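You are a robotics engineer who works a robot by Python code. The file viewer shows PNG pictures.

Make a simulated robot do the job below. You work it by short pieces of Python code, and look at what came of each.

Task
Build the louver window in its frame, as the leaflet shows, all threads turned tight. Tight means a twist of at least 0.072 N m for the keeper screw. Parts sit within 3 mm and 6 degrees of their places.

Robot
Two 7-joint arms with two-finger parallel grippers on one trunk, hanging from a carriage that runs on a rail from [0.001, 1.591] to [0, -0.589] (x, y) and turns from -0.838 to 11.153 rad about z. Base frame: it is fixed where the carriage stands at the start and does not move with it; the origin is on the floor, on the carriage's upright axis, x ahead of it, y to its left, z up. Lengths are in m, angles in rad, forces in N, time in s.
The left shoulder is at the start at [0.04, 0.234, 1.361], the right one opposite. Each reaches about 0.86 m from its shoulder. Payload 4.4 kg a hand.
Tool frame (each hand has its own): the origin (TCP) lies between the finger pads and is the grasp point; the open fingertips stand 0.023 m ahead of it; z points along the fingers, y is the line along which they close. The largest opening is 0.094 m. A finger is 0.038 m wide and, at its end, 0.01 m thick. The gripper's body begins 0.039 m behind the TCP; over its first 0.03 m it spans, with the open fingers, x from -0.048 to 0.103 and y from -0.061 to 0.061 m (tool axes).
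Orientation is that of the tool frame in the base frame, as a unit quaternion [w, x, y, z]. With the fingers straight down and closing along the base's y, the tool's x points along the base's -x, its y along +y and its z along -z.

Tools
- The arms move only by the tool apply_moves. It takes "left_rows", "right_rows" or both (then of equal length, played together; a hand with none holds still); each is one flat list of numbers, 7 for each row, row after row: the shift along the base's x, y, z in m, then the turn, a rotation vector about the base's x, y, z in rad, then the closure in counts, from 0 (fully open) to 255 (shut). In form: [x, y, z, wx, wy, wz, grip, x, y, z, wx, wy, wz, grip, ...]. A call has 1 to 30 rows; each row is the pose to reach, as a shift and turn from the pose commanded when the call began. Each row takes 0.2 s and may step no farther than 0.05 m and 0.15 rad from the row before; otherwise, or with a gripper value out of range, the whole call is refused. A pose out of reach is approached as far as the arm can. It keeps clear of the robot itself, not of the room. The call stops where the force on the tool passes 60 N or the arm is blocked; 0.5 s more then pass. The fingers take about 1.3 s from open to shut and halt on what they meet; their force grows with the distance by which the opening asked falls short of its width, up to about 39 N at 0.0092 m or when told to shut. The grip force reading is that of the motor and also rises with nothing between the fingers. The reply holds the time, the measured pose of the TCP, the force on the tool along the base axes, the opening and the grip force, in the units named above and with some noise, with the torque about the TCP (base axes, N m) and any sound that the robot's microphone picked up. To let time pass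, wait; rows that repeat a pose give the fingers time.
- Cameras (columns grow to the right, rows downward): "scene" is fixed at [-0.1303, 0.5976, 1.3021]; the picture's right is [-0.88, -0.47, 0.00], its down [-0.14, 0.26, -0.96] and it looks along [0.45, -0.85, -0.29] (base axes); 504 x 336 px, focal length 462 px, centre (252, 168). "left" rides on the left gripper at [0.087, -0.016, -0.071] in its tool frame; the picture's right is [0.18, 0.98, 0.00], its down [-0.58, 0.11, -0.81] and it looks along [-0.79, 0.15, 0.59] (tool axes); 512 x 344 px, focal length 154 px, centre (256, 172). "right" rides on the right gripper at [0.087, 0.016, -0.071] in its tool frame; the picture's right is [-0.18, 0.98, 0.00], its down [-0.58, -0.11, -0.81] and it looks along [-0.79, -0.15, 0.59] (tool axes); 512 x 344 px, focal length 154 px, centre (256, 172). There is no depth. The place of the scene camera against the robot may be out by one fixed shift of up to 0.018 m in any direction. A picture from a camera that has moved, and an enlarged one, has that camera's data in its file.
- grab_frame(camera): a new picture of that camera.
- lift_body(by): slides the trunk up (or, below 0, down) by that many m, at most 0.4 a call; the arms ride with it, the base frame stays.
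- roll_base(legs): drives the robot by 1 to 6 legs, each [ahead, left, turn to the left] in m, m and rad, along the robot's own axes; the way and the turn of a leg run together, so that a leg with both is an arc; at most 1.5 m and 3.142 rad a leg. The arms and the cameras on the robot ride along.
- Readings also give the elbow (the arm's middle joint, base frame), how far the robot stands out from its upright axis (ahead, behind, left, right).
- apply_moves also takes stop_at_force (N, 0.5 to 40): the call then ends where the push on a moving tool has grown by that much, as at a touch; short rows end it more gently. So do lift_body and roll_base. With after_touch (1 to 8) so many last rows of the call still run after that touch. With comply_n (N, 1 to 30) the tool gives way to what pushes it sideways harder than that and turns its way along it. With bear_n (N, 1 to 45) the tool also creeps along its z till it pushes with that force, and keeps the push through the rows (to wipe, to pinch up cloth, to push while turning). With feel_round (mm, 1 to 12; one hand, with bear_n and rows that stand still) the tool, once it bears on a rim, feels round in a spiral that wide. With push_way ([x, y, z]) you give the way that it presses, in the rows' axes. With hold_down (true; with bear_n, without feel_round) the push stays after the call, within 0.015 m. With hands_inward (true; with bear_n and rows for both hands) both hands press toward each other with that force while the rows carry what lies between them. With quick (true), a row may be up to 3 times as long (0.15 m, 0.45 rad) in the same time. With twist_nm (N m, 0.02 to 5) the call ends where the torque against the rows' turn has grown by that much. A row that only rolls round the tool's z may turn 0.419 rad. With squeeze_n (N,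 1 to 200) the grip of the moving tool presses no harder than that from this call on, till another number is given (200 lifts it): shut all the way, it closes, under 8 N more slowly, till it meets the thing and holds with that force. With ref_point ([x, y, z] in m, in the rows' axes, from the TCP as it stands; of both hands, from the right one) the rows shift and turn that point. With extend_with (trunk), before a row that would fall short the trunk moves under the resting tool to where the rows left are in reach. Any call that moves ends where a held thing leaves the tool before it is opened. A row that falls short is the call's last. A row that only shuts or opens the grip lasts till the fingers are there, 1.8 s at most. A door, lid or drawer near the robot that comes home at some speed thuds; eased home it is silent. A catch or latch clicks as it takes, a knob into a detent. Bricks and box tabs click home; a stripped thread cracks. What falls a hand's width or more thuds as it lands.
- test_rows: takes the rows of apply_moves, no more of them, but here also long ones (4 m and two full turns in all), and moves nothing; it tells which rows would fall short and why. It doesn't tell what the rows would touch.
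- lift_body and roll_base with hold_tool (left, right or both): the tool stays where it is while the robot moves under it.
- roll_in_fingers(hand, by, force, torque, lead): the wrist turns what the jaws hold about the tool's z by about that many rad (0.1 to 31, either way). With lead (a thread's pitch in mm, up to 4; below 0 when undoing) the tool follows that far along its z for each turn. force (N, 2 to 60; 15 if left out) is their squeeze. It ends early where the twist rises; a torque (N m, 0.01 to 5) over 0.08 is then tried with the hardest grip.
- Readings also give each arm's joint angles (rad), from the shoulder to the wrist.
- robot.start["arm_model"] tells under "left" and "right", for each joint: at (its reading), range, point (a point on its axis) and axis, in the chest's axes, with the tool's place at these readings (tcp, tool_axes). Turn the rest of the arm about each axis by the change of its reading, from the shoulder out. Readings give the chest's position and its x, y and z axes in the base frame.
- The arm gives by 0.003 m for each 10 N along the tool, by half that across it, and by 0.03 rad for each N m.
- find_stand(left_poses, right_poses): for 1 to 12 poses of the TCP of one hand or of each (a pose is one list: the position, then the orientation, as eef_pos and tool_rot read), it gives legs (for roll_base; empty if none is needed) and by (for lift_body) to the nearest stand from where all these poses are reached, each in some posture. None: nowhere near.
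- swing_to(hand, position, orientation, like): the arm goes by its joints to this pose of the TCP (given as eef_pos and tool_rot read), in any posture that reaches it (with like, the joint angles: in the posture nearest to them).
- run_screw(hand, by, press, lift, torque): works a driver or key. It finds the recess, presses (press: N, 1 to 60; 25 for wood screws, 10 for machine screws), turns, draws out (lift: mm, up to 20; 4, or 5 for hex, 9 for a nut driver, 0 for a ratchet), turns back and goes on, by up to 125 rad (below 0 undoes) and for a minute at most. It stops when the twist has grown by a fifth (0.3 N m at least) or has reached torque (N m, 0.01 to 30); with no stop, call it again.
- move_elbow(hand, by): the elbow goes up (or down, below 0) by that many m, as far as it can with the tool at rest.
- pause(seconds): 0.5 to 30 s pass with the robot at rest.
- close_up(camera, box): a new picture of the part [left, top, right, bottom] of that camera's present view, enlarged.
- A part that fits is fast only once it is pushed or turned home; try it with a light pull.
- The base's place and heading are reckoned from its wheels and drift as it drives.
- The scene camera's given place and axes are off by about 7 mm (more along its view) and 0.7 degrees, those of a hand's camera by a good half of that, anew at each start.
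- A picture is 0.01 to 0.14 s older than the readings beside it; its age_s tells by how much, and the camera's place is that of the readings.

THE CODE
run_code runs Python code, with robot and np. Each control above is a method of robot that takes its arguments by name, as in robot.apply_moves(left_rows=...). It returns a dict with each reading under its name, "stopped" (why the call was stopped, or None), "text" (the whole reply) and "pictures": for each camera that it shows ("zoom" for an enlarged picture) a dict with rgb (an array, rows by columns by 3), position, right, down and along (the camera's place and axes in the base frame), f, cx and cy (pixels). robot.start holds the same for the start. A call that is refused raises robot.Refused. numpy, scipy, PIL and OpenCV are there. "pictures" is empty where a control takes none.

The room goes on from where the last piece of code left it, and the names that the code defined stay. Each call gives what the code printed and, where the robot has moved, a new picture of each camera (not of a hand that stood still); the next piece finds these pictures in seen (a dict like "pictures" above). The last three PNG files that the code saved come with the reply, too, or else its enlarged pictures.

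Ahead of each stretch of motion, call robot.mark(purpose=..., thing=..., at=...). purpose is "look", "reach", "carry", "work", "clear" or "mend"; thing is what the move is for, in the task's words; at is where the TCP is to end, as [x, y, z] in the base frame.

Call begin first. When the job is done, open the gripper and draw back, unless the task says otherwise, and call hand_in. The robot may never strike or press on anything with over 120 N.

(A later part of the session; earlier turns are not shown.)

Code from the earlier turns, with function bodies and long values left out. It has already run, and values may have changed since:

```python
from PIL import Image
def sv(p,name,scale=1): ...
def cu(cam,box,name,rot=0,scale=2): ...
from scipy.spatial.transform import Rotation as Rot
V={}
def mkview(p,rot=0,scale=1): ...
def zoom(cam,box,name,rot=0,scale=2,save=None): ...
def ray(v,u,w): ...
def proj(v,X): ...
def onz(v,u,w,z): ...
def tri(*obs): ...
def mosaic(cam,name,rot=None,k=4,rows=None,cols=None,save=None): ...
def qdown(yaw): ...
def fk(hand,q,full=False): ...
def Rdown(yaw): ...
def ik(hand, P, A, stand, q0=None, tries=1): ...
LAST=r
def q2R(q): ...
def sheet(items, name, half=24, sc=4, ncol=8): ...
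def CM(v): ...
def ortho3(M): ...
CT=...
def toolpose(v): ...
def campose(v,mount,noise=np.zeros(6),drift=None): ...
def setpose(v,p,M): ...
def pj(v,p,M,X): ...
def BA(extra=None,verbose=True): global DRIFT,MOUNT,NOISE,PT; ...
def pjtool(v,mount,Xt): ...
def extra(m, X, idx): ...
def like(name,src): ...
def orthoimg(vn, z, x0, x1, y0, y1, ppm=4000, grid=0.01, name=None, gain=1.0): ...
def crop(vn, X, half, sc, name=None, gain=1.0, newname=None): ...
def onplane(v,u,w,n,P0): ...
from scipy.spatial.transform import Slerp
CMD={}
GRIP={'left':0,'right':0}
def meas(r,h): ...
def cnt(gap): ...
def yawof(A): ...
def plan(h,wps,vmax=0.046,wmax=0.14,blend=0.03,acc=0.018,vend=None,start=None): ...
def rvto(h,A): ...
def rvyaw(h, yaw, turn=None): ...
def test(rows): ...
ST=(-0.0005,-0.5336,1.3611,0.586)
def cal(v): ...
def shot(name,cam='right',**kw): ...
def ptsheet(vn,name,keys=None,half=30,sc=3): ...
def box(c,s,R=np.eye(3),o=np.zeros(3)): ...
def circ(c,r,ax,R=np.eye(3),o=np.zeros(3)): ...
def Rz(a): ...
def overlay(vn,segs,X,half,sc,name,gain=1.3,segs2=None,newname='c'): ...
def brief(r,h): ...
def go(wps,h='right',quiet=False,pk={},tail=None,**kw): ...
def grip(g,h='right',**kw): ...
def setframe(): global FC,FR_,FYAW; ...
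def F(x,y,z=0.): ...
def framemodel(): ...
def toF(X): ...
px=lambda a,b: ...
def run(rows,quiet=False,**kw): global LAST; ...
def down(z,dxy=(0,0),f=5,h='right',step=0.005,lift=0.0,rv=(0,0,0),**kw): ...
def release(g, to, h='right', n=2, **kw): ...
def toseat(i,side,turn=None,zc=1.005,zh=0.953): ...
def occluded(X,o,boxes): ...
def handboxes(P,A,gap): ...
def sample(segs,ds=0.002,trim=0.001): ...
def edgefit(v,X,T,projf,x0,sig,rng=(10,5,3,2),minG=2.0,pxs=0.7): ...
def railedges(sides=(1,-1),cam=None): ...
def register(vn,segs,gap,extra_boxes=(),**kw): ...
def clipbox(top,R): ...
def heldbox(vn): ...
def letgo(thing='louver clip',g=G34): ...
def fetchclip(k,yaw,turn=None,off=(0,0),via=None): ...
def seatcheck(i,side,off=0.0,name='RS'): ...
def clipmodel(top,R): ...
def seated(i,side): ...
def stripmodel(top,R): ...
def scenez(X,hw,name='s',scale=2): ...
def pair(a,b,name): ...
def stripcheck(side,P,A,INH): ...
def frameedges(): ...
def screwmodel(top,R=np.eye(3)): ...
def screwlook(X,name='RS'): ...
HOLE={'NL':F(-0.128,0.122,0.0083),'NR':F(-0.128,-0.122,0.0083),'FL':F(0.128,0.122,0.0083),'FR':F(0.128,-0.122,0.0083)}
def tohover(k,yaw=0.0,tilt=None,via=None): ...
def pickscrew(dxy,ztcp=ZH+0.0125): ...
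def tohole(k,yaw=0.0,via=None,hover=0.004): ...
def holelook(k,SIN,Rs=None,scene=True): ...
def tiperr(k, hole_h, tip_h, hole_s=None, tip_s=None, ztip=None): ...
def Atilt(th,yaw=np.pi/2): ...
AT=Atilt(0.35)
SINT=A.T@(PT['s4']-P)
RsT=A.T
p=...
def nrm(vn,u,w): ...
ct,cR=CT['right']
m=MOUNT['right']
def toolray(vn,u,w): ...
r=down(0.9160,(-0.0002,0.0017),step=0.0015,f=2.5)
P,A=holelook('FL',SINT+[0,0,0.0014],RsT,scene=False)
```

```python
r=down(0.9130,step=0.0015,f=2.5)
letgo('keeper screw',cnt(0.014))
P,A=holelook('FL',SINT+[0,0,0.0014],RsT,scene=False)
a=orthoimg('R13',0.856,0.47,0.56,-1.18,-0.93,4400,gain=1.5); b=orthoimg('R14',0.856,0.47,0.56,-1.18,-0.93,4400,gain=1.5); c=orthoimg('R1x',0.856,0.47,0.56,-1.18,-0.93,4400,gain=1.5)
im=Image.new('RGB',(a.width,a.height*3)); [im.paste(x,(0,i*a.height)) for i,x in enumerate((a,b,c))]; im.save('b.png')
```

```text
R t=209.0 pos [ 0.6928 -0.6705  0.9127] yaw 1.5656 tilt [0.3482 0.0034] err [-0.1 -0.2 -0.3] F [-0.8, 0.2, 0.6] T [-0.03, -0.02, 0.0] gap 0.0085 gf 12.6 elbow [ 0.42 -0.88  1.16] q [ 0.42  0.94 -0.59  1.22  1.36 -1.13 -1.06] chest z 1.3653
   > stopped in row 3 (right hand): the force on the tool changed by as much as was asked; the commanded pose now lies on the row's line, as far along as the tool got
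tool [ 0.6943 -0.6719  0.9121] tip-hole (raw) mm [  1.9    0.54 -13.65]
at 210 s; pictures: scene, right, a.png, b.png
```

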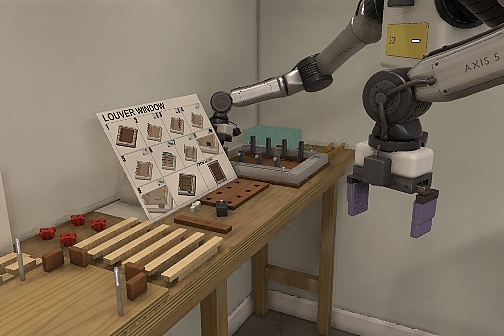

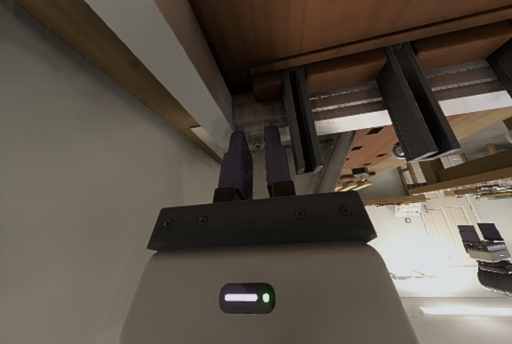

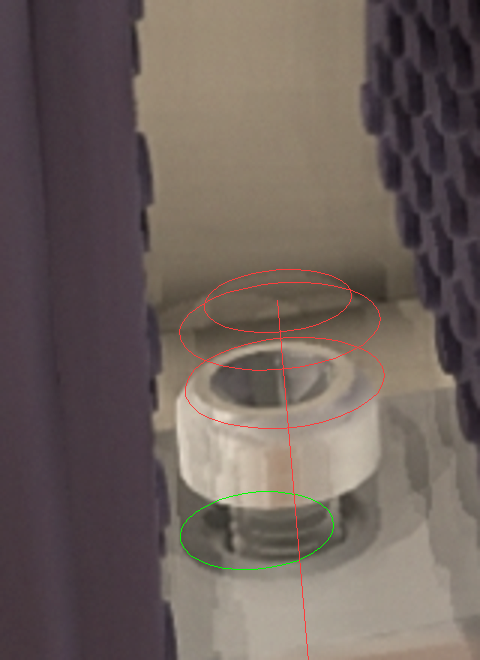

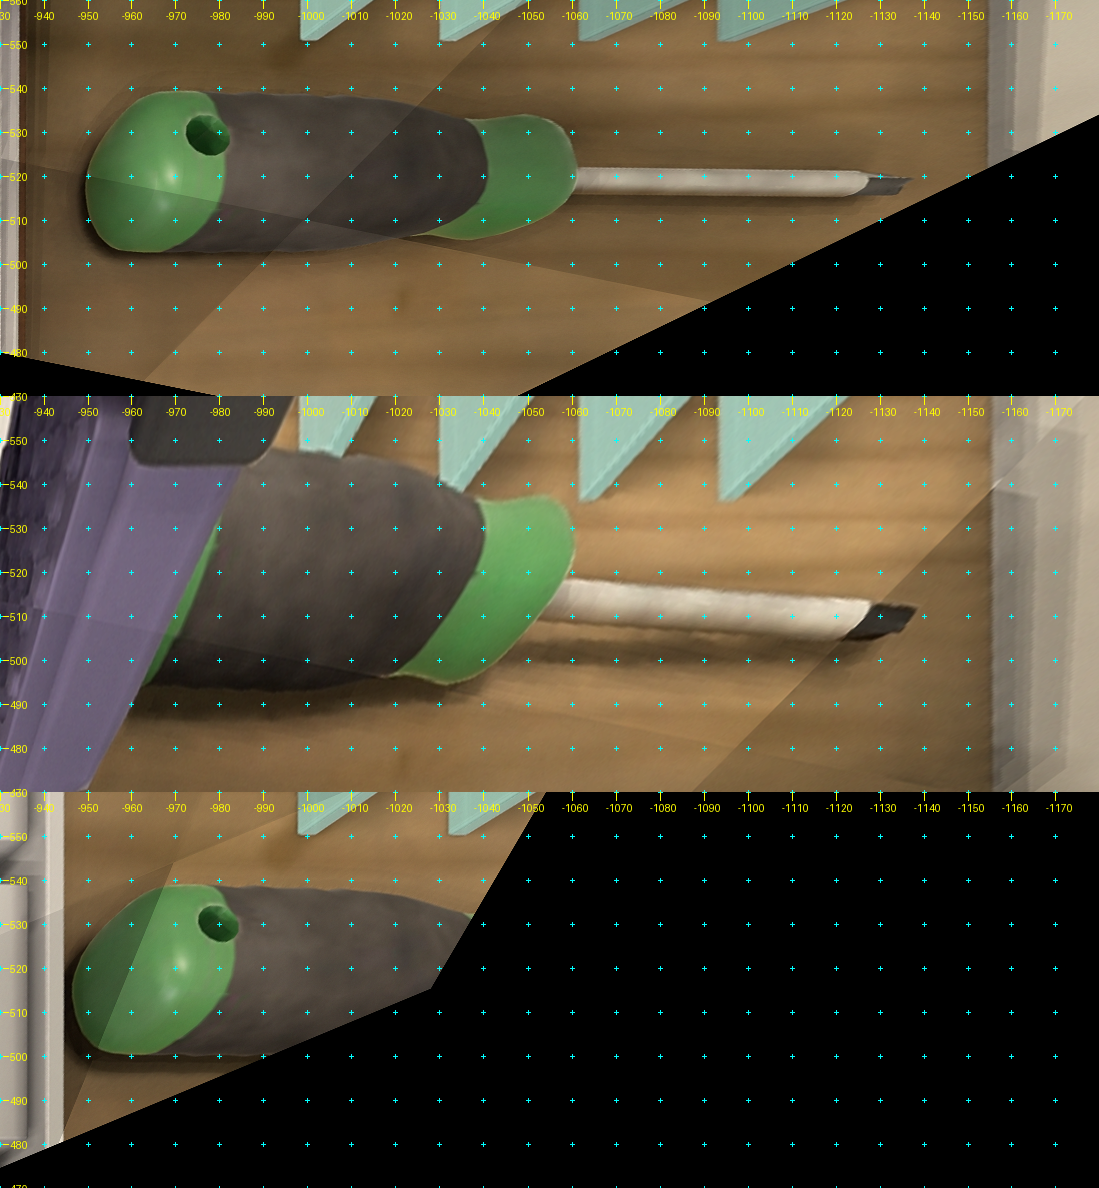

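```python
def frame_from(z,x):
    z=np.array(z,float); z/=np.linalg.norm(z); x=np.array(x,float); x-=z*(x@z); x/=np.linalg.norm(x); return np.stack([x,np.cross(z,x),z],1)
DU=np.array([0.5215,-1.154,0.848])-np.array([0.5208,-0.985,0.8567]); DU/=np.linalg.norm(DU)
DB=np.array([0.5208,-0.985,0.8567])-DU*0.034
APICK=frame_from(np.array([0,0,-1.])-DU*(-DU[2]),DU); PPICK=DB+DU*0.024-APICK[:,2]*0.012; print(DB,PPICK,APICK.round(3))
def ikpath(hand,poses,q,n=6):
    out=[]
    for (P0,A0),(P1,A1) in zip(poses[:-1],poses[1:]):
        sl=Slerp([0,1],Rot.from_matrix([A0,A1])); worst=0
        for t in np.linspace(0,1,n+1)[1:]:
            e,q,pts=ik(hand,P0*(1-t)+P1*t,sl(t).as_matrix(),ST,q0=q); worst=max(worst,e)
        print('  ',hand,P1.round(3),'err %.3f'%worst,q.round(2),'elbow',pts[3].round(2))
    return q
for aR,aL,HB in ((94,-40,[0.32,-0.33,1.17]),(100,-35,[0.31,-0.34,1.14])):
    HB=np.array(HB); zR=np.array([np.cos(np.radians(aR)),np.sin(np.radians(aR)),0]); zL=np.array([np.cos(np.radians(aL)),np.sin(np.radians(aL)),0])
    AR=frame_from(zR,[0,0,-1]); PR=HB-[0,0,0.024]-zR*0.012
    print(aR,aL)
    ikpath('right',[CMD['right'],(PPICK,APICK),(PPICK+[-0.02,0.03,0.15],APICK),(PR,AR),(PR-zR*0.05+[0,0,0.03],AR),(HB+[0,0,0.04],Rdown(0.45)),(HB-[0,0,0.015],Rdown(0.45))],np.array(LAST['right_joint angles']))
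    for sx in (-1,1):
        AL=frame_from(zL,[0,0,sx]); PL=HB-[0,0,0.068]-zL*0.010
        ikpath('left',[CMD['left'],(PL-zL*0.07,AL),(PL,AL)],np.array(LAST['left_joint angles']),n=10)
```

```text
[ 0.5207 -0.951   0.8584] [ 0.5208 -0.9756  0.8692] [[ 0.004 -1.    -0.   ]
 [-0.999 -0.004  0.051]
 [-0.051  0.    -0.999]]
94 -40
   right [ 0.521 -0.976  0.869] err 0.000 [-0.42  1.54 -0.71  1.48  1.82 -0.43 -1.27] elbow [ 0.38 -1.01  1.32]
   right [ 0.501 -0.946  1.019] err 0.000 [-0.23  2.01 -1.02  1.91  2.11 -0.27 -1.3 ] elbow [ 0.4  -0.97  1.49]
   right [ 0.321 -0.342  1.146] err 0.000 [ 0.16  0.55 -0.74  2.32  0.67 -0.42 -0.09] elbow [ 0.32 -0.81  1.04]
   right [ 0.324 -0.392  1.176] err 0.000 [ 0.11  0.68 -0.64  2.46  0.71 -0.43 -0.04] elbow [ 0.33 -0.86  1.06]
   right [ 0.32 -0.33  1.21] err 0.235 [ 1.22  0.28 -1.17  2.09  1.4  -1.99  1.84] elbow [ 0.49 -0.58  1.25]
   right [ 0.32  -0.33   1.155] err 0.000 [ 1.14  0.31 -1.25  2.08  1.28 -1.91  1.79] elbow [ 0.49 -0.59  1.22]
   left [ 0.259 -0.279  1.102] err 0.142 [ 1.26  0.88 -2.12  2.2  -1.72 -0.53  2.66] elbow [-0.05  0.04  1.27]
   left [ 0.312 -0.324  1.102] err 0.000 [ 1.22  0.69 -2.03  2.13 -1.45 -0.51  2.46] elbow [0.02 0.02 1.24]
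   left [ 0.259 -0.279  1.102] err 0.000 [ 0.32  0.86 -0.97  2.2   2.16 -0.21  1.71] elbow [-0.16 -0.04  1.12]
   left [ 0.312 -0.324  1.102] err 0.000 [ 0.63  0.74 -1.31  2.13  2.11  0.01  1.82] elbow [-0.07 -0.02  1.12]
100 -35
   right [ 0.521 -0.976  0.869] err 0.000 [-0.42  1.54 -0.71  1.48  1.82 -0.43 -1.27] elbow [ 0.38 -1.01  1.32]
   right [ 0.501 -0.946  1.019] err 0.000 [-0.23  2.01 -1.02  1.91  2.11 -0.27 -1.3 ] elbow [ 0.4  -0.97  1.49]
   right [ 0.312 -0.352  1.116] err 0.000 [ 0.12  0.58 -0.74  2.25  1.1  -0.37 -0.54] elbow [ 0.32 -0.83  1.04]
   right [ 0.321 -0.401  1.146] err 0.000 [ 0.07  0.73 -0.65  2.38  1.17 -0.35 -0.5 ] elbow [ 0.33 -0.88  1.07]
   right [ 0.31 -0.34  1.18] err 0.165 [ 1.14  0.29 -1.19  2.13  1.33 -1.99  1.85] elbow [ 0.49 -0.58  1.22]
   right [ 0.31  -0.34   1.125] err 0.000 [ 1.06  0.32 -1.28  2.11  1.2  -1.91  1.79] elbow [ 0.48 -0.6   1.19]
   left [ 0.244 -0.294  1.072] err 0.163 [ 1.3   0.77 -2.32  2.2  -1.52 -0.77  2.42] elbow [-0.01  0.04  1.26]
   left [ 0.302 -0.334  1.072] err 0.000 [ 1.27  0.59 -2.23  2.12 -1.33 -0.77  2.34] elbow [0.05 0.01 1.25]
   left [ 0.244 -0.294  1.072] err 0.000 [ 0.17  0.82 -0.93  2.2   2.08 -0.13  1.66] elbow [-0.19 -0.07  1.09]
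   left [ 0.302 -0.334  1.072] err 0.000 [ 0.51  0.71 -1.29  2.12  2.11  0.1   1.71] elbow [-0.09 -0.05  1.1 ]
at 210 s; pictures: none, as the robot has not moved
```

```python
def testposes(seqs):
    args={}; n=max(len(s) for s in seqs.values())
    for h,s in seqs.items():
        s=s+[s[-1]]*(n-len(s)); rows=[]
        for P,A in s: rows+=list(P-CMD[h][0])+list(Rot.from_matrix(A@CMD[h][1].T).as_rotvec())+[GRIP[h]]
        args[h+'_rows']=[float(x) for x in rows]
    print(robot.test_rows(**args)['text'])
def handover(HB,aR,aL,sx=-1):
    global zR,zL,AR,PR,AL,PL
    HB=np.array(HB); zR=np.array([np.cos(np.radians(aR)),np.sin(np.radians(aR)),0]); zL=np.array([np.cos(np.radians(aL)),np.sin(np.radians(aL)),0])
    AR=frame_from(zR,[0,0,-1]); PR=HB-[0,0,0.024]-zR*0.012; AL=frame_from(zL,[0,0,sx]); PL=HB-[0,0,0.068]-zL*0.010
    return HB
for HB,aR,aL in (([0.40,-0.45,1.11],100,-35),([0.39,-0.42,1.11],105,-30)):
    HB=handover(HB,aR,aL); p=CMD['right'][0]
    Rs=[(p+[0,0,0.06],AT),(PPICK+[0,0,0.1],APICK),(PPICK,APICK),(PPICK+[0,0,0.13],APICK),(PR,AR),(PR,AR),(PR,AR),(PR-zR*0.04+[0,0,0.02],AR),(HB+[0,0,0.04],Rdown(0.47)),(HB-[0,0,0.015],Rdown(0.47))]
    Ls=[CMD['left']]*5+[(PL-zL*0.07,AL),(PL,AL)]
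    testposes({'right':Rs,'left':Ls})
print(np.linalg.norm(rvto('left',AL)))
```

```text
left hand would fall short: row 6, 7 (row 6: joint 4 at its end (1 is at the shoulder); short by 0.411 m and 1.885 rad; another posture of the arm reaches the last pose; with extend_with the robot looks for a place from which the rows are in reach)
left hand would fall short: row 6, 7 (row 6: joint 4 at its end (1 is at the shoulder); short by 0.386 m and 1.833 rad; another posture of the arm reaches the last pose; with extend_with the robot looks for a place from which the rows are in reach)
2.1847508154171535
at 210 s; pictures: scene
```

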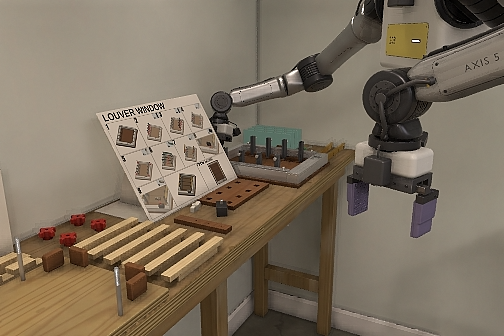

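```python
def Apitch(yaw,pitch): return Rz(yaw)@Rot.from_rotvec([0,-pitch,0]).as_matrix()@Rdown(0)
HB=handover([0.40,-0.44,1.11],102,-32); print(np.abs(Apitch(np.radians(-32),np.pi/2)-AL).max())
LW=(np.array([0.24,-0.16,1.02]),Apitch(0.3,0.5))
Rs=[(p+[0,0,0.06],AT),(PPICK+[0,0,0.1],APICK),(PPICK,APICK),(PPICK+[0,0,0.13],APICK),(PR,AR),(PR,AR),(PR,AR),(PR-zR*0.04+[0,0,0.02],AR),(HB+[0,0,0.04],Rdown(0.47)),(HB-[0,0,0.015],Rdown(0.47))]
Ls=[CMD['left']]*4+[LW,(PL-zL*0.07,AL),(PL,AL)]
testposes({'right':Rs,'left':Ls})
ikpath('left',[CMD['left'],LW,(PL-zL*0.07,AL),(PL,AL)],np.array(LAST['left_joint angles']),n=10);
```

```text
2.220446049250313e-16
every row is in reach
   left [ 0.24 -0.16  1.02] err 0.000 [ 0.77  0.9  -1.34  2.27  0.51 -1.32  1.09] elbow [-0.09  0.01  1.18]
   left [ 0.332 -0.398  1.042] err 0.000 [ 0.37  0.49 -1.23  2.   -0.49 -0.15  1.  ] elbow [-0.07 -0.12  1.04]
   left [ 0.392 -0.435  1.042] err 0.000 [ 0.46  0.32 -1.27  1.84 -0.47 -0.18  1.  ] elbow [-0.   -0.15  1.04]
at 210 s; pictures: scene
```

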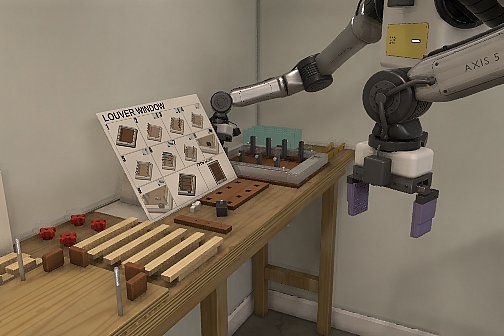

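```python
p=CMD['right'][0]; G46=cnt(0.046); rv=rvto('right',APICK)
robot.mark(purpose='reach',thing='screwdriver',at=list(PPICK))
r=go([(p+[0,0,0.058],None,None),([0.64,-0.76,0.985],rv*0.3,G46),(PPICK+[0,0.001,0.11],rv,None),(PPICK+[0,0.001,0.045],None,None)],pk=dict(blend=[0.008,0.04,0.02],vend=0.007))
def drvmodel(B,U):
    R=frame_from(U,[1,0,0] if abs(U[0])<0.9 else [0,1,0]); s=[]
    for d,rr in ((0.001,0.005),(0.012,0.0155),(0.025,0.0165),(0.06,0.016),(0.085,0.012),(0.098,0.012),(0.105,0.003),(0.19,0.003)): s+=circ([0,0,d],rr,2,R,B)
    return s+[np.array([B,B+U*0.203])]
shot('RS'); overlay('RS',drvmodel(DB,DU),(1024,700),(400,330),1.2,'a.png',1.5)
```

```text
R t=212.8 pos [ 0.5191 -0.9744  0.9154] yaw 1.5736 tilt [0.0481 0.0001] err [-1.7  0.2  1.2] F [-0.5, -0.6, 0.1] T [-0.01, -0.02, 0.04] gap 0.0452 gf 0.1 elbow [ 0.39 -1.01  1.37] q [-0.22  1.68 -0.96  1.59  1.91 -0.38 -1.26] chest z 1.3653
RS tool [ 0.52   -0.9746  0.9145] yaw 1.5744 tilt [ 0.0495 -0.0036] err [-0.7 -0.   0.3]
at 213 s; pictures: scene, right, a.png
```

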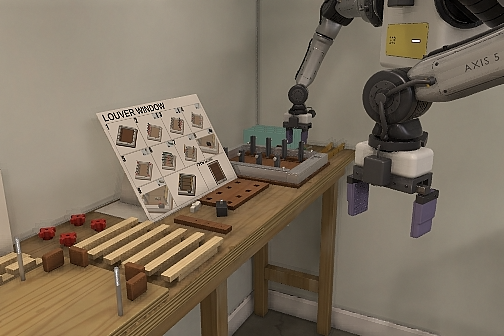

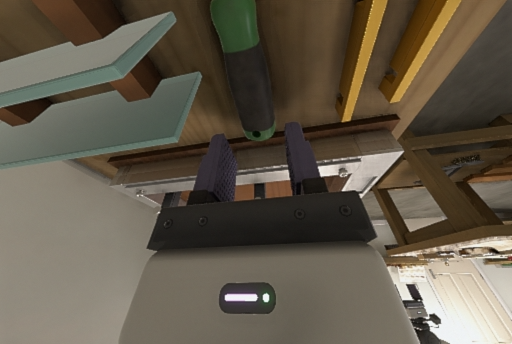

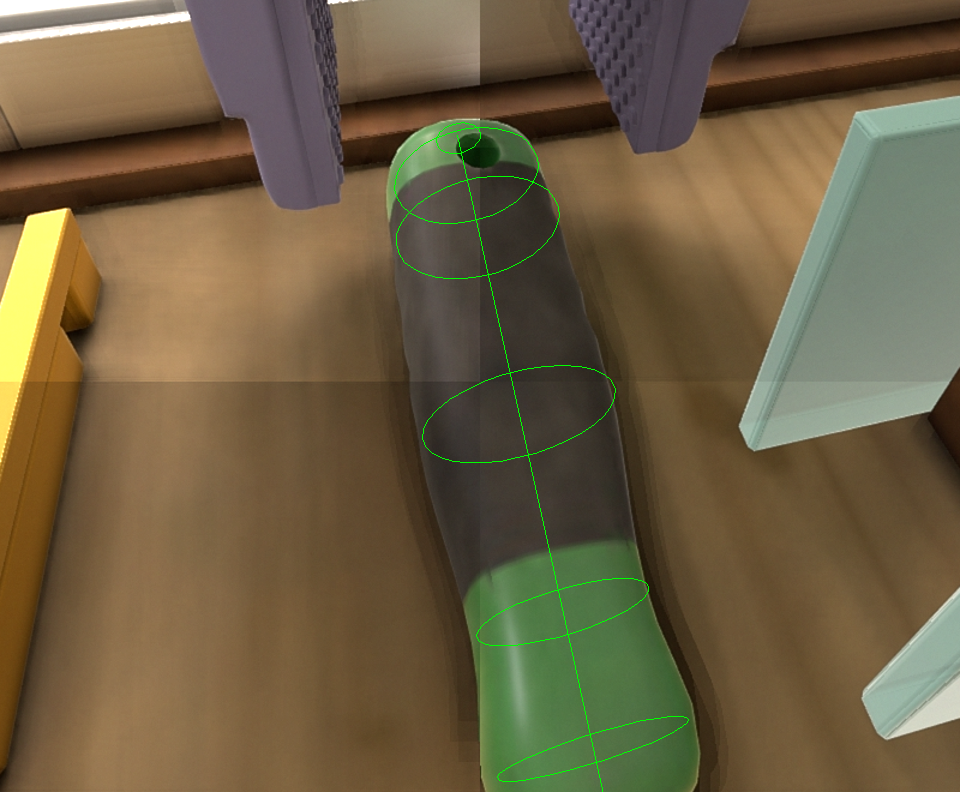

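```python
V['R17']=V['RS']
r=go([(PPICK+[0,0.001,-0.0005],None,None)],pk=dict(acc=0.006),tail=255,squeeze_n=35)
shot('RS'); overlay('RS',drvmodel(DB,DU),(1024,700),(400,330),1.0,'a.png',1.5)
PICKPOSE=(CMD['right'][0].copy(),CMD['right'][1].copy()); PICKMEAS=toolpose(V['RS'])
```

```text
R t=215.0 pos [ 0.5206 -0.9761  0.869 ] yaw 1.5736 tilt [0.0481 0.0001] err [-0.2 -1.5  0.3] F [-0.6, 0.1, -0.4] T [0.01, 0.02, -0.01] gap 0.0326 gf 32.6 elbow [ 0.38 -1.01  1.33] q [-0.21  1.54 -0.93  1.47  1.82 -0.42 -1.26] chest z 1.3653
RS tool [ 0.5211 -0.9757  0.8685] yaw 1.5742 tilt [ 0.0483 -0.0031] err [ 0.4 -1.1 -0.2]
at 215 s; pictures: scene, right, a.png
```

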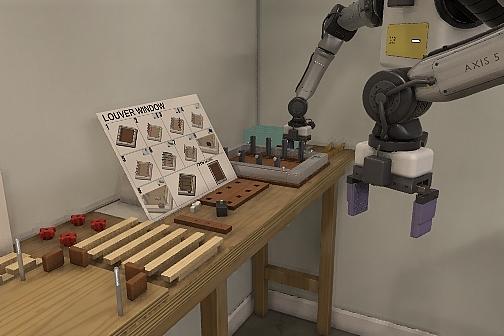

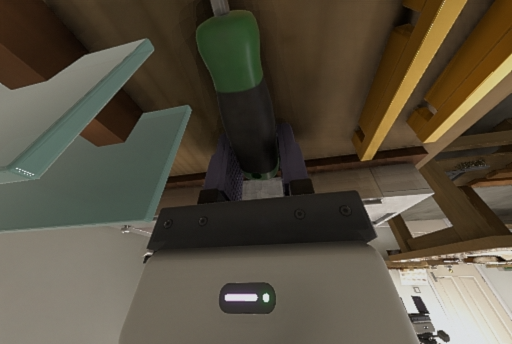

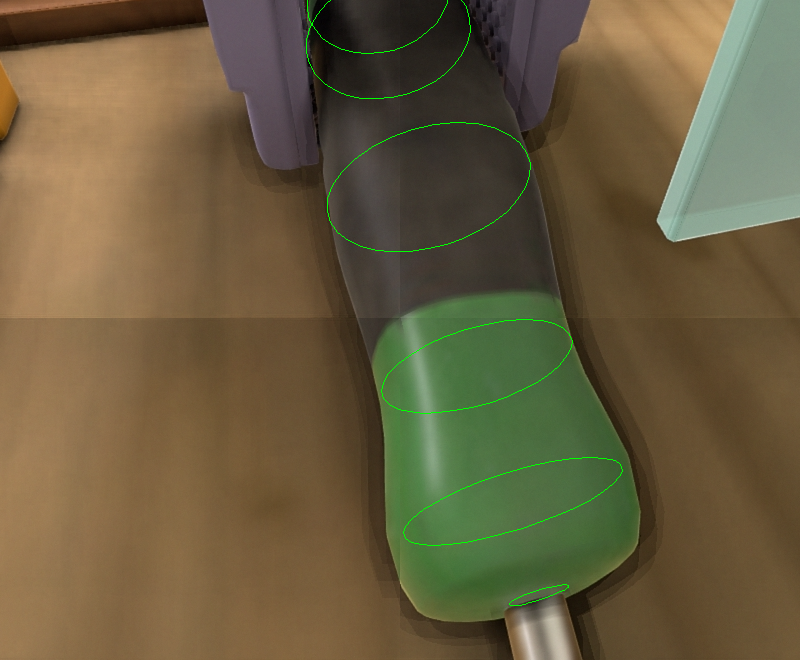

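```python
p=CMD['right'][0]; DIN=(PICKMEAS[1].T@(DB-PICKMEAS[0]),PICKMEAS[1].T@DU); print(DIN)
robot.mark(purpose='carry',thing='screwdriver',at=list(PR))
rr=plan('right',[(p+[0,0,0.09],None,None),([0.49,-0.90,1.07],rvto('right',AR)*0.12,None)],blend=0.02,acc=0.008,vend=0.012)
rl=plan('left',[(LW[0],rvto('left',LW[1]),cnt(0.052))],vend=0.012)
r=run({'right':rr,'left':rl})
shot('RS'); P,A=toolpose(V['RS']); overlay('RS',drvmodel(P+A@DIN[0],A@DIN[1]),(1024,700),(400,330),1.0,'a.png',1.5)
```

```text
(array([-0.0242,  0.0004,  0.0112]), array([ 1.    , -0.0007,  0.0031]))
R t=218.0 pos [ 0.4896 -0.8987  1.0708] yaw 1.5872 tilt [0.2266 0.0217] err [-0.4  1.3  0.8] F [-1.0, 0.6, -0.3] T [0.03, 0.01, -0.02] gap 0.0326 gf 32.3 elbow [ 0.35 -0.99  1.52] q [ 0.08  2.06 -1.16  2.03  2.3  -0.4  -1.5 ] chest z 1.3653
L t=218.0 pos [ 0.2405 -0.1596  1.0188] yaw 0.3032 tilt [ 0.1467 -0.4784] err [ 0.5  0.4 -1.2] F [-0.4, -0.7, 0.0] T [-0.01, 0.0, 0.0] gap 0.0531 gf 0.1 elbow [-0.1   0.01  1.18] q [ 0.74  0.9  -1.31  2.26  0.5  -1.31  1.07] chest z 1.3653
RS tool [ 0.4902 -0.8995  1.0691] yaw 1.5886 tilt [0.2275 0.022 ] err [ 0.2  0.5 -0.9]
at 218 s; pictures: scene, right, left, a.png
```

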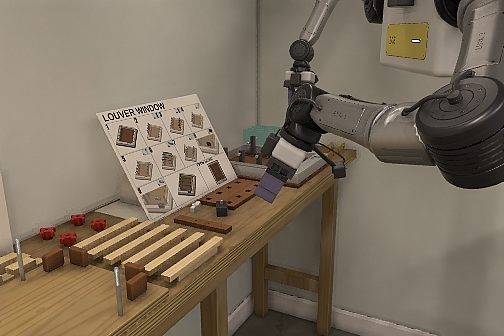

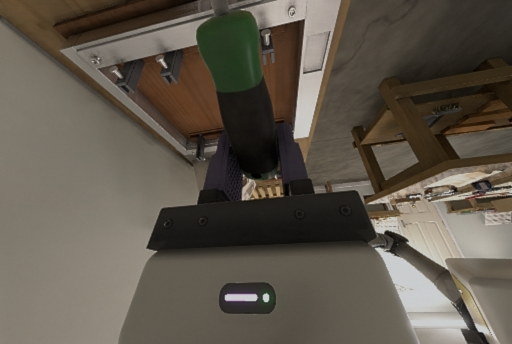

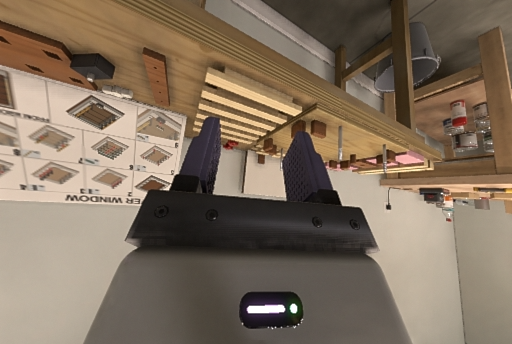

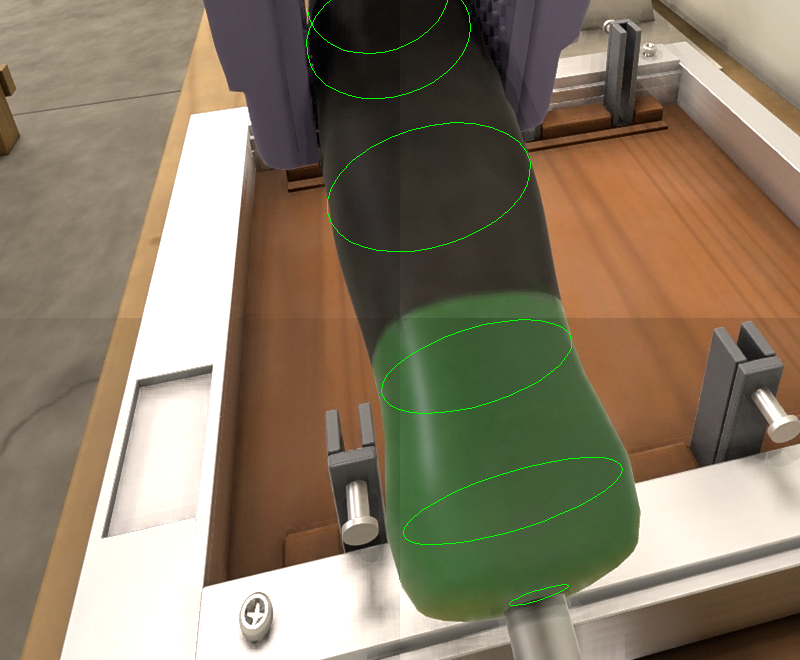

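```python
rv=rvto('right',AR)
rr=plan('right',[([0.43,-0.62,1.11],rv*0.65,None),(PR,rv,None)],blend=0.08,acc=0.012,vend=0.008)
rl=plan('left',[(PL-zL*0.055,rvto('left',AL),None)],wmax=0.11,vend=0.008)
print(len(rr),len(rl)); test({'right':rr,'left':rl})
r=run({'right':rr,'left':rl})
Pr,Ar=meas(r,'right'); Bw,Uw=Pr+Ar@DIN[0],Ar@DIN[1]; print(Bw,Uw)
shot('LS','left'); Pl,Al=toolpose(V['LS'])
overlay('LS',drvmodel(Bw,Uw),(1024,500),(300,400),0.9,'a.png',1.3,segs2=[np.array([Pl,Pl+Al@[0,0,0.09]])])
scenez(Bw+Uw*0.09,66); overlay('s',drvmodel(Bw,Uw),(504,336),(500,330),1,'b.png',1.2)
```

```text
14 16
right hand would fall short: row 9, 10, 11, 12, 13, 14, 15, 16 (row 9: joint 5 at its end (1 is at the shoulder); short by 0.039 m and 0.105 rad; another posture of the arm reaches the last pose; with extend_with the robot looks for a place from which the rows are in reach)
R t=221.0 pos [ 0.4294 -0.6045  1.1052] yaw 1.6472 tilt [1.1235 0.1625] err [  26.9 -152.8   19.2] F [-0.1, 0.3, -0.6] T [-0.01, 0.0, -0.02] gap 0.0326 gf 32.6 elbow [ 0.38 -1.01  1.35] q [ 0.87  1.61 -1.59  2.29  2.88 -0.32 -1.93] chest z 1.3652
   > right hand out of reach, approached as far as the arm can: row 9 (row 9: joint 5 at its end (1 is at the shoulder); short by 0.04 m and 0.122 rad)
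L t=221.0 pos [ 0.3064 -0.3151  1.032 ] yaw 0.0077 tilt [-0.242  -1.1631] err [-38.5  90.5 -10. ] F [0.4, 0.4, -0.2] T [0.0, 0.01, 0.02] gap 0.052 gf 0.0 elbow [-0.07 -0.05  1.1 ] q [ 0.54  0.68 -1.35  2.19 -0.16 -0.66  1.03] chest z 1.3652
   > right hand out of reach, approached as far as the arm can: row 9 (row 9: joint 5 at its end (1 is at the shoulder); short by 0.04 m and 0.122 rad)
[ 0.4265 -0.5843  1.1224] [ 0.0325 -0.4195 -0.9072]
LS tool [ 0.3058 -0.3153  1.033 ] yaw 0.0079 tilt [-0.2435 -1.1636] err [-39.   90.3  -9. ]
at 221 s; pictures: scene, right, left, a.png, b.png
```

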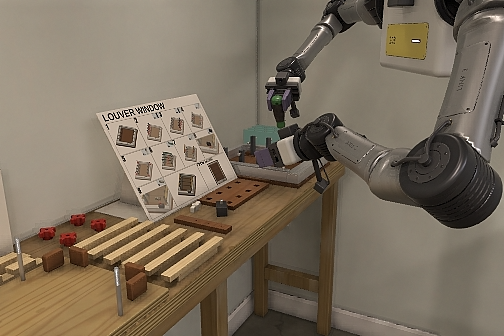

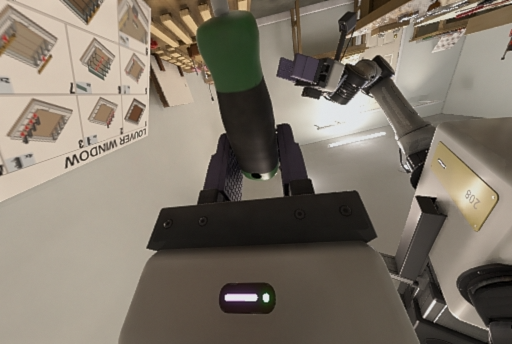

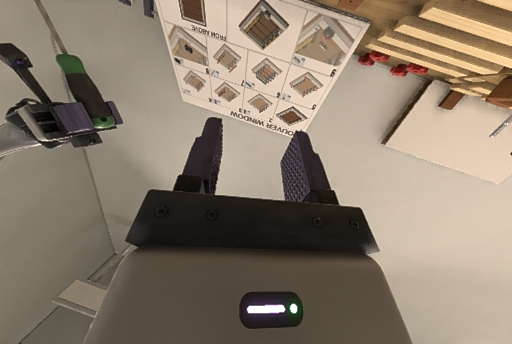

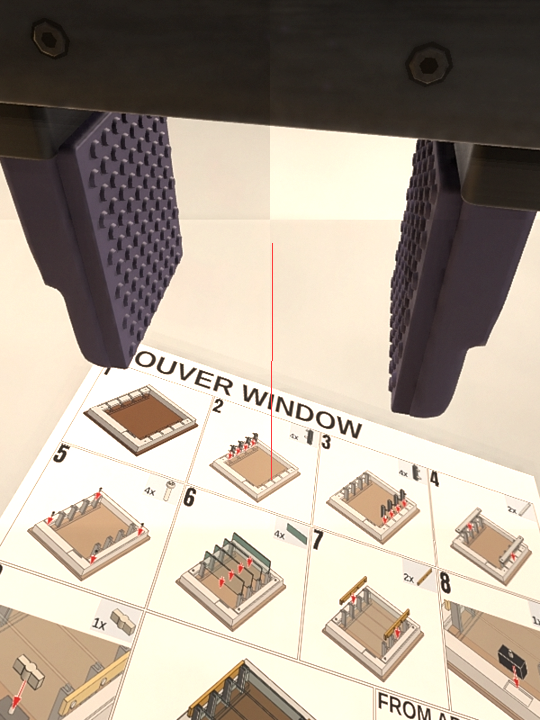

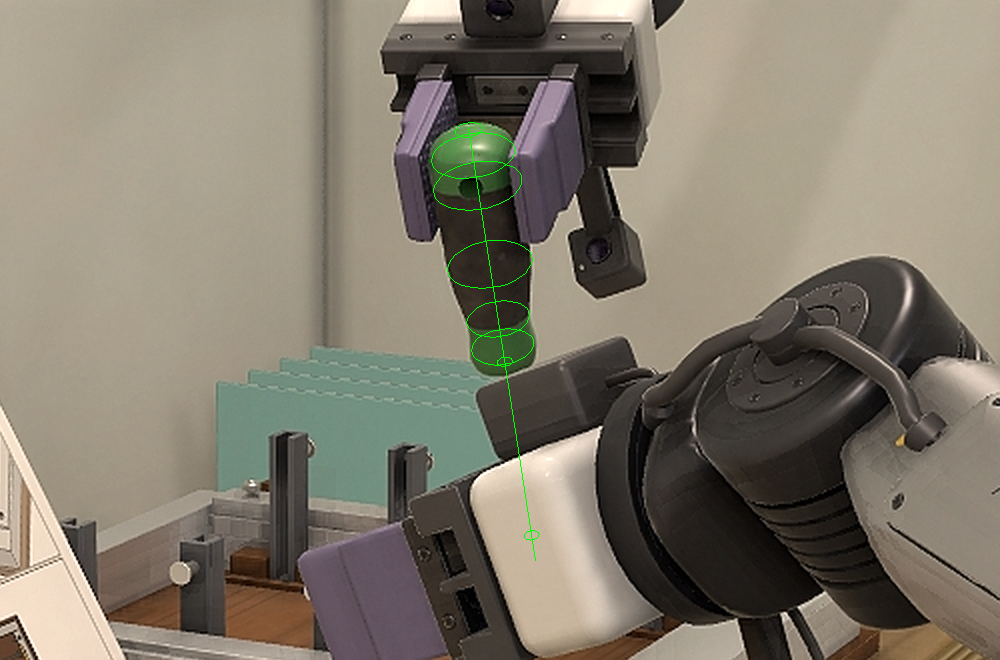

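```python
for h in ('left','right'): CMD[h]=meas(LAST,h)
def test(rows):
    args={}; n=max(len(a) for a in rows.values())
    for h,a in rows.items():
        a=np.vstack([a,np.repeat(a[-1:],n-len(a),0)])
        if n>30: a=a[np.unique(np.linspace(0,n-1,30).round().astype(int))]
        args[h+'_rows']=[float(x) for x in a.ravel()]
    t=robot.test_rows(**args)['text']
    if not t.startswith('every row'): print(t)
    return t.startswith('every row')
_run=run
def run(rows,**kw):
    if not test(rows): raise RuntimeError('rows fall short; nothing moved')
    r=_run(rows,**kw)
    if 'out of reach' in r['text']:
        for h in rows: CMD[h]=meas(r,h)
    return r
p=CMD['right'][0]
for name,w in (('direct',[]),('ahead',[([0.46,-0.50,1.10],Apitch(1.65,1.1))]),('flat first',[([0.43,-0.48,1.11],Apitch(1.65,0.85))]),('yaw less',[([0.45,-0.50,1.11],Apitch(1.3,1.1))]),('yaw more',[([0.40,-0.52,1.10],Apitch(2.0,1.1))])):
    rr=plan('right',[(P,rvto('right',A),None) for P,A in w]+[(PR,rvto('right',AR),None)]); print(name,len(rr),test({'right':rr}))
```

```text
right hand would fall short: row 1, 2, 3, 4, 5, 6 (row 1: joint 5 at its end (1 is at the shoulder); short by 0.009 m and 0.035 rad; another posture of the arm reaches the last pose; with extend_with the robot looks for a place from which the rows are in reach)
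direct 6 False
ahead 8 True
flat first 10 True
yaw less 10 True
yaw more 8 True
at 221 s; pictures: scene
```

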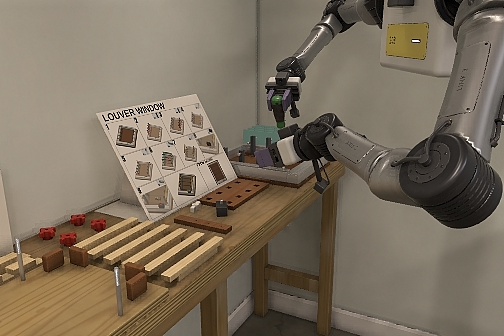

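```python
W=(np.array([0.44,-0.50,1.10]),Apitch(1.7,1.12))
Rs=[W,(PR,AR),(PR,AR),(PR-zR*0.04+[0,0,0.02],AR),(HB+[0,0,0.04],Rdown(0.47)),(HB-[0,0,0.015],Rdown(0.47))]
Ls=[(PL-zL*0.055,AL)]*2+[(PL,AL)]
testposes({'right':Rs,'left':Ls})
rr=plan('right',[(W[0],rvto('right',W[1]),None),(PR,rvto('right',AR),None)],wmax=0.11,acc=0.01,vend=0.008)
rl=plan('left',[(PL-zL*0.055,rvto('left',AL),None)],wmax=0.11,vend=0.008)
r=run({'right':rr,'left':rl})
Pr,Ar=meas(r,'right'); Bw,Uw=Pr+Ar@DIN[0],Ar@DIN[1]; print(Bw,Uw)
shot('LS','left'); Pl,Al=toolpose(V['LS'])
overlay('LS',drvmodel(Bw,Uw),(1024,500),(300,400),0.9,'a.png',1.0,segs2=[np.array([Pl,Pl+Al@[0,0,0.09]])])
scenez(Bw+Uw*0.09,66); overlay('s',drvmodel(Bw,Uw),(504,336),(500,330),1,'b.png',1.2)
```

```text
right hand would fall short: row 5, 6 (row 5: joint 3, 4, 5 at its end (1 is at the shoulder); short by 0.041 m and 1.169 rad; another posture of the arm reaches the last pose; with extend_with the robot looks for a place from which the rows are in reach)
R t=223.8 pos [ 0.4001 -0.4532  1.0871] yaw 1.6750 tilt [1.5482 0.2444] err [-2.4 -1.5  1.1] F [-0.1, 0.5, -0.5] T [-0.05, 0.0, -0.03] gap 0.0326 gf 32.6 elbow [ 0.36 -0.93  1.14] q [ 0.1   0.96 -0.69  2.12  2.55 -0.37 -1.8 ] chest z 1.3647
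L t=223.8 pos [ 0.3452 -0.4067  1.0434] yaw -2.6327 tilt [-1.8253  0.0372] err [ 0.3 -1.1  1.4] F [0.2, 0.6, -0.4] T [0.0, -0.03, -0.01] gap 0.052 gf 0.0 elbow [-0.05 -0.13  1.04] q [ 0.38  0.44 -1.23  1.96 -0.48 -0.15  0.98] chest z 1.3647
[ 0.3974 -0.4422  1.1112] [ 0.0004 -0.0008 -1.    ]
LS tool [ 0.3443 -0.4066  1.0448] yaw -2.9631 tilt [-1.89    0.3581] err [-0.6 -1.1  2.8]
at 224 s; pictures: scene, right, left, a.png, b.png
```

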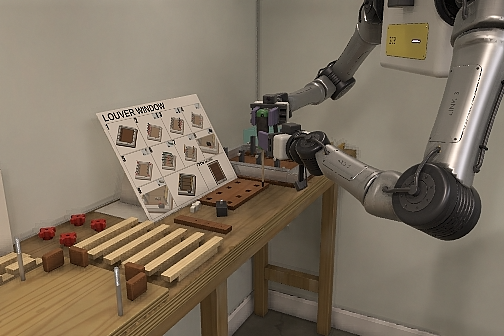

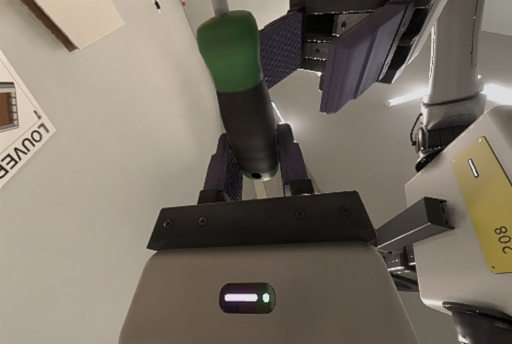

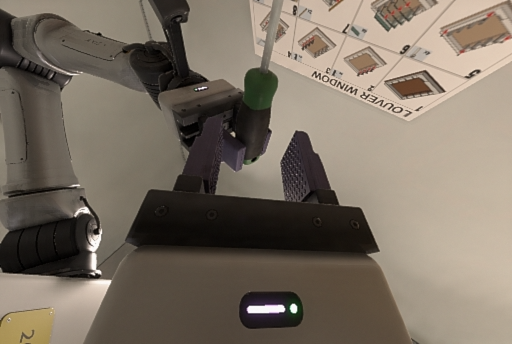

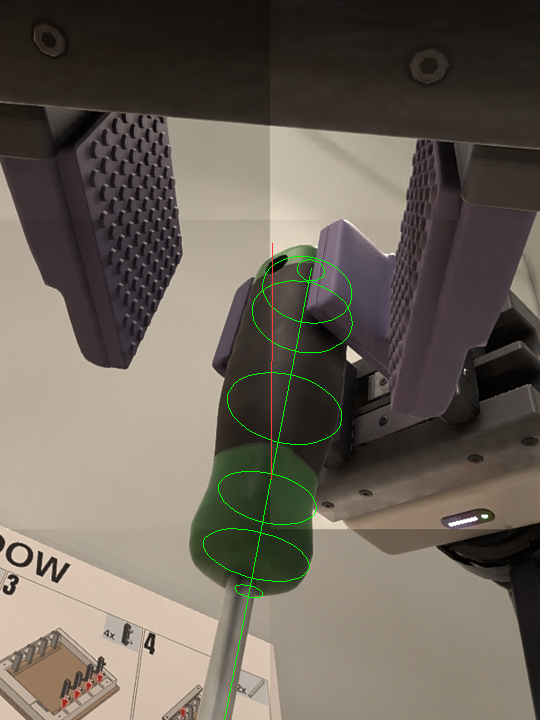

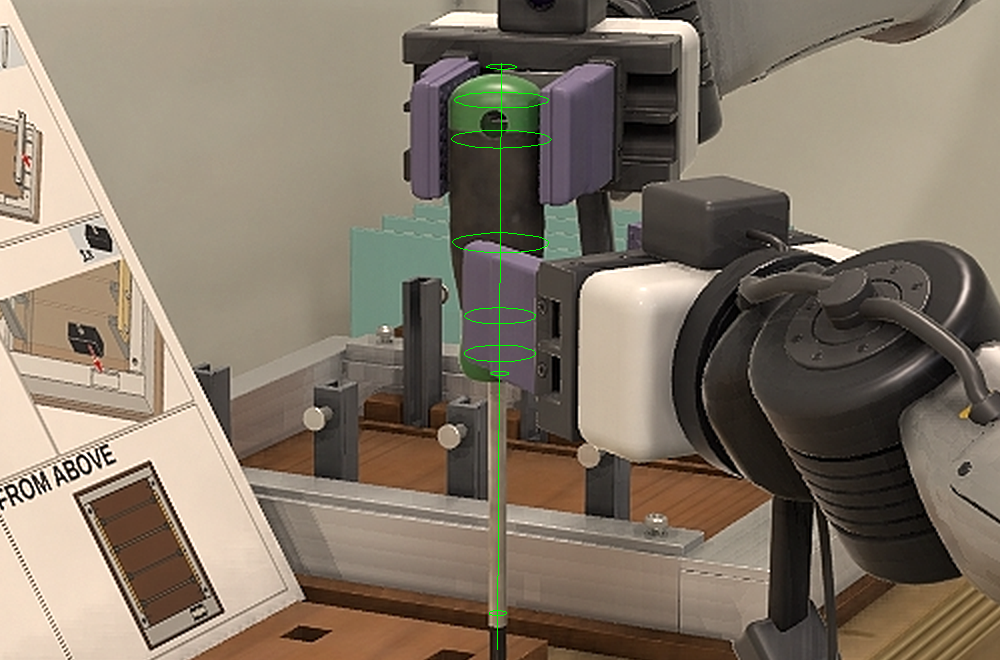

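```python
scenez(Bw+Uw*0.2,15); a=overlay('s',drvmodel(Bw,Uw),(504,336),(200,250),1,None,1.3,newname='cb')
scenez(Bw+Uw*0.01,15); b=overlay('s',drvmodel(Bw,Uw),(504,336),(250,250),1,None,1.3,newname='cc'); pair(a,b,'a.png')
back=(PR-zR*0.035+[0,0,0.02],AR); top=(HB+[0,0,0.035],Rdown(0.47)); fin=(HB-[0,0,0.015],Rdown(0.47))
for name,w in (('pitch first',[back,(HB+[0,0,0.04]-zR*0.03,Apitch(1.78,0.7)),(HB+[0,0,0.04],Apitch(1.5,0.1)),top,fin]),
               ('yaw early',[back,(HB+[0,0,0.04]-zR*0.03,Apitch(1.3,0.9)),top,fin]),
               ('mid',[back,(HB+[0,0,0.04]-zR*0.03,Apitch(1.6,0.6)),top,fin]),
               ('yaw2',[back,(HB+[0,0,0.04]-zR*0.03,Apitch(2.1,0.9)),(HB+[0,0,0.04],Apitch(1.5,0.1)),top,fin])):
    print(name); testposes({'right':[(PR,AR)]+w,'left':[(PL,AL)]})
```

```text
pitch first
every row is in reach
yaw early
right hand would fall short: row 3, 4, 5 (row 3: joint 4, 5 at its end (1 is at the shoulder); short by 0.011 m and 0.175 rad; another posture of the arm reaches the last pose; with extend_with the robot looks for a place from which the rows are in reach)
mid
every row is in reach
yaw2
every row is in reach
at 224 s; pictures: scene, a.png
```

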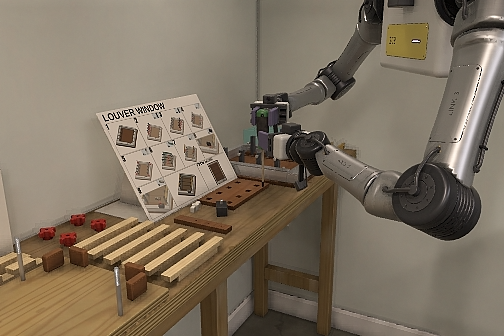

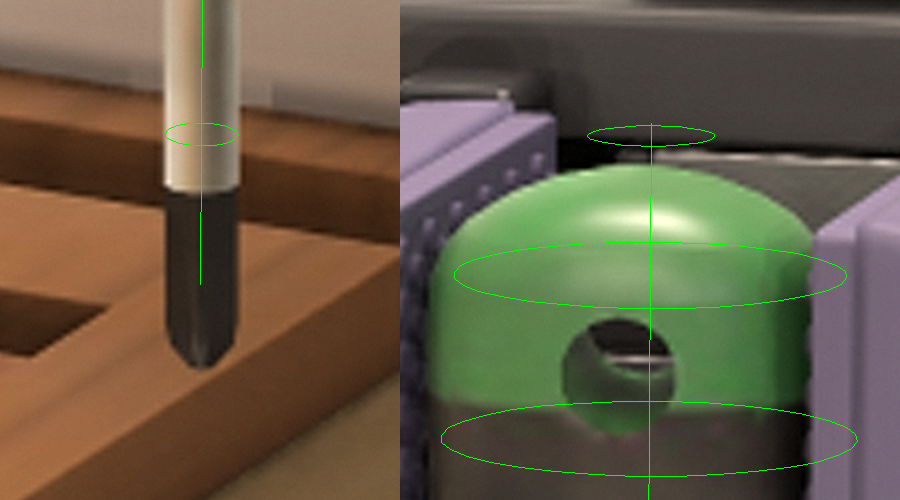

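```python
robot.mark(purpose='reach',thing='screwdriver',at=list(PL))
lat=np.array([0.53,0.848,0]); p=CMD['left'][0]
tgt=p+zL*0.0545-lat*0.0010+[0,0,-0.0008]
r=go([(tgt,None,None)],h='left',pk=dict(acc=0.007),tail=255,squeeze_n=35); brief(r,'right')
scenez(Bw+Uw*0.1,66); overlay('s',drvmodel(Bw,Uw),(504,336),(300,330),1,'b.png',1.2)
```

```text
L t=226.4 pos [ 0.391  -0.4371  1.0423] yaw -2.6341 tilt [-1.8249  0.0409] err [ 0.4 -1.8  1.1] F [1.3, -0.2, 0.1] T [0.01, -0.01, -0.03] gap 0.0328 gf 34.7 elbow [-0.01 -0.15  1.04] q [ 0.44  0.31 -1.25  1.83 -0.46 -0.17  0.96] chest z 1.3647
R t=226.4 pos [ 0.4001 -0.4534  1.0868] yaw 1.3537 tilt [ 1.5776 -0.005 ] err [-2.4 -1.7  0.8] F [-1.0, -0.6, -0.9] T [0.0, 0.02, 0.05] gap 0.0326 gf 32.3 elbow [ 0.37 -0.93  1.14] q [ 0.1   0.96 -0.7   2.12  2.55 -0.36 -1.8 ] chest z 1.3647
at 226 s; pictures: scene, right, left, b.png
```

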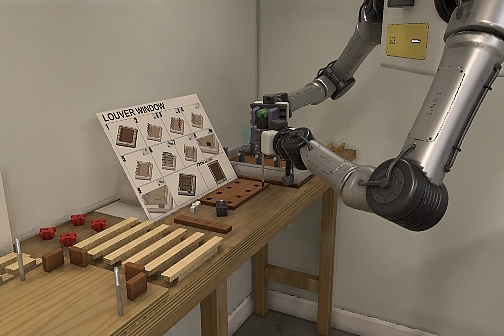

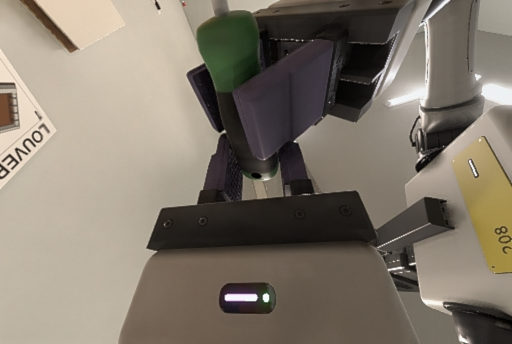

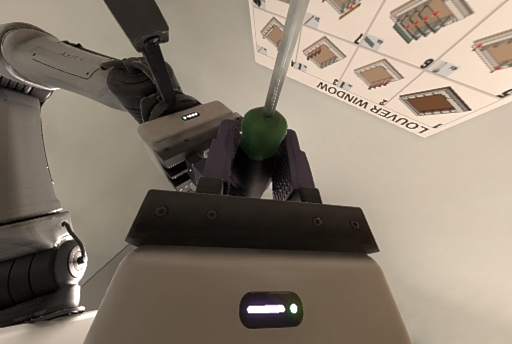

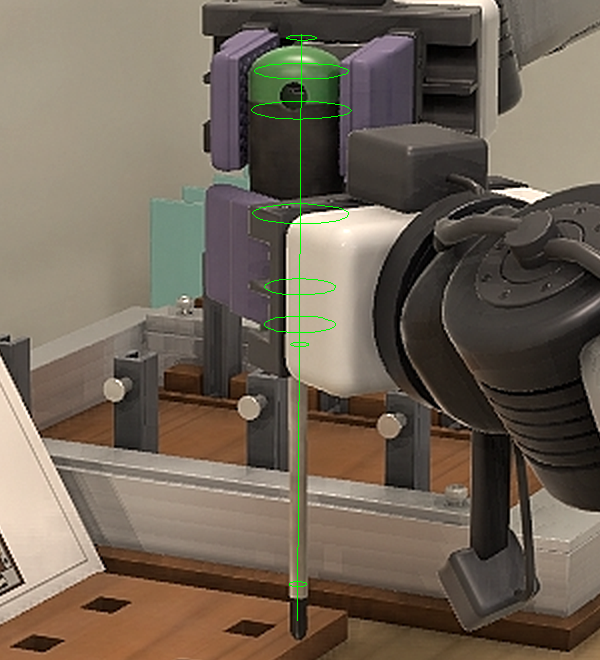

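```python
RH1=(CMD['right'][0].copy(),CMD['right'][1].copy()); LH1=(CMD['left'][0].copy(),CMD['left'][1].copy())
BT=np.array([0.3988,-0.442,1.108]); G48=cnt(0.048)
robot.mark(purpose='reach',thing='screwdriver',at=list(BT-[0,0,0.014]))
grip(G48,quiet=True)
p=CMD['right'][0]
r=go([(p-zR*0.02+[0,0,0.03],rvto('right',Apitch(1.78,1.35)),None),(BT+[0,0,0.04]-zR*0.02,rvto('right',Apitch(1.72,0.6)),None),(BT+[0,0,0.04],rvto('right',Apitch(1.3,0.08)),None),(BT+[0.001,0.001,0.030],rvto('right',Rdown(0.47)),None)],pk=dict(blend=0.04,vend=0.008)); brief(r,'left')
Pr,Ar=meas(r,'right')
def axisline(P,A,a=-0.03,b=0.26): return [np.array([P+A@[0,0,a],P+A@[0,0,b]])]
scenez(BT-[0,0,0.075],66); overlay('s',[],(504,336),(300,335),1,'b.png',1.2,segs2=axisline(Pr,Ar))
```

```text
R t=232.6 pos [ 0.3984 -0.4424  1.1381] yaw 0.4744 tilt [ 0.0044 -0.001 ] err [-1.4 -1.4  0.1] F [0.0, 0.2, 0.1] T [-0.02, -0.02, 0.01] gap 0.0485 gf 0.1 elbow [ 0.53 -0.74  1.3 ] q [ 1.33  0.75 -1.51  2.26  1.37 -1.6   1.61] chest z 1.3649
L t=232.6 pos [ 0.3909 -0.4371  1.0421] yaw -2.9538 tilt [-1.8902  0.3458] err [ 0.3 -1.8  0.9] F [0.2, -0.3, 0.8] T [-0.02, 0.02, -0.03] gap 0.0327 gf 34.1 elbow [-0.   -0.15  1.04] q [ 0.44  0.31 -1.26  1.83 -0.5  -0.17  1.01] chest z 1.3649
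at 233 s; pictures: scene, right, left, b.png
```

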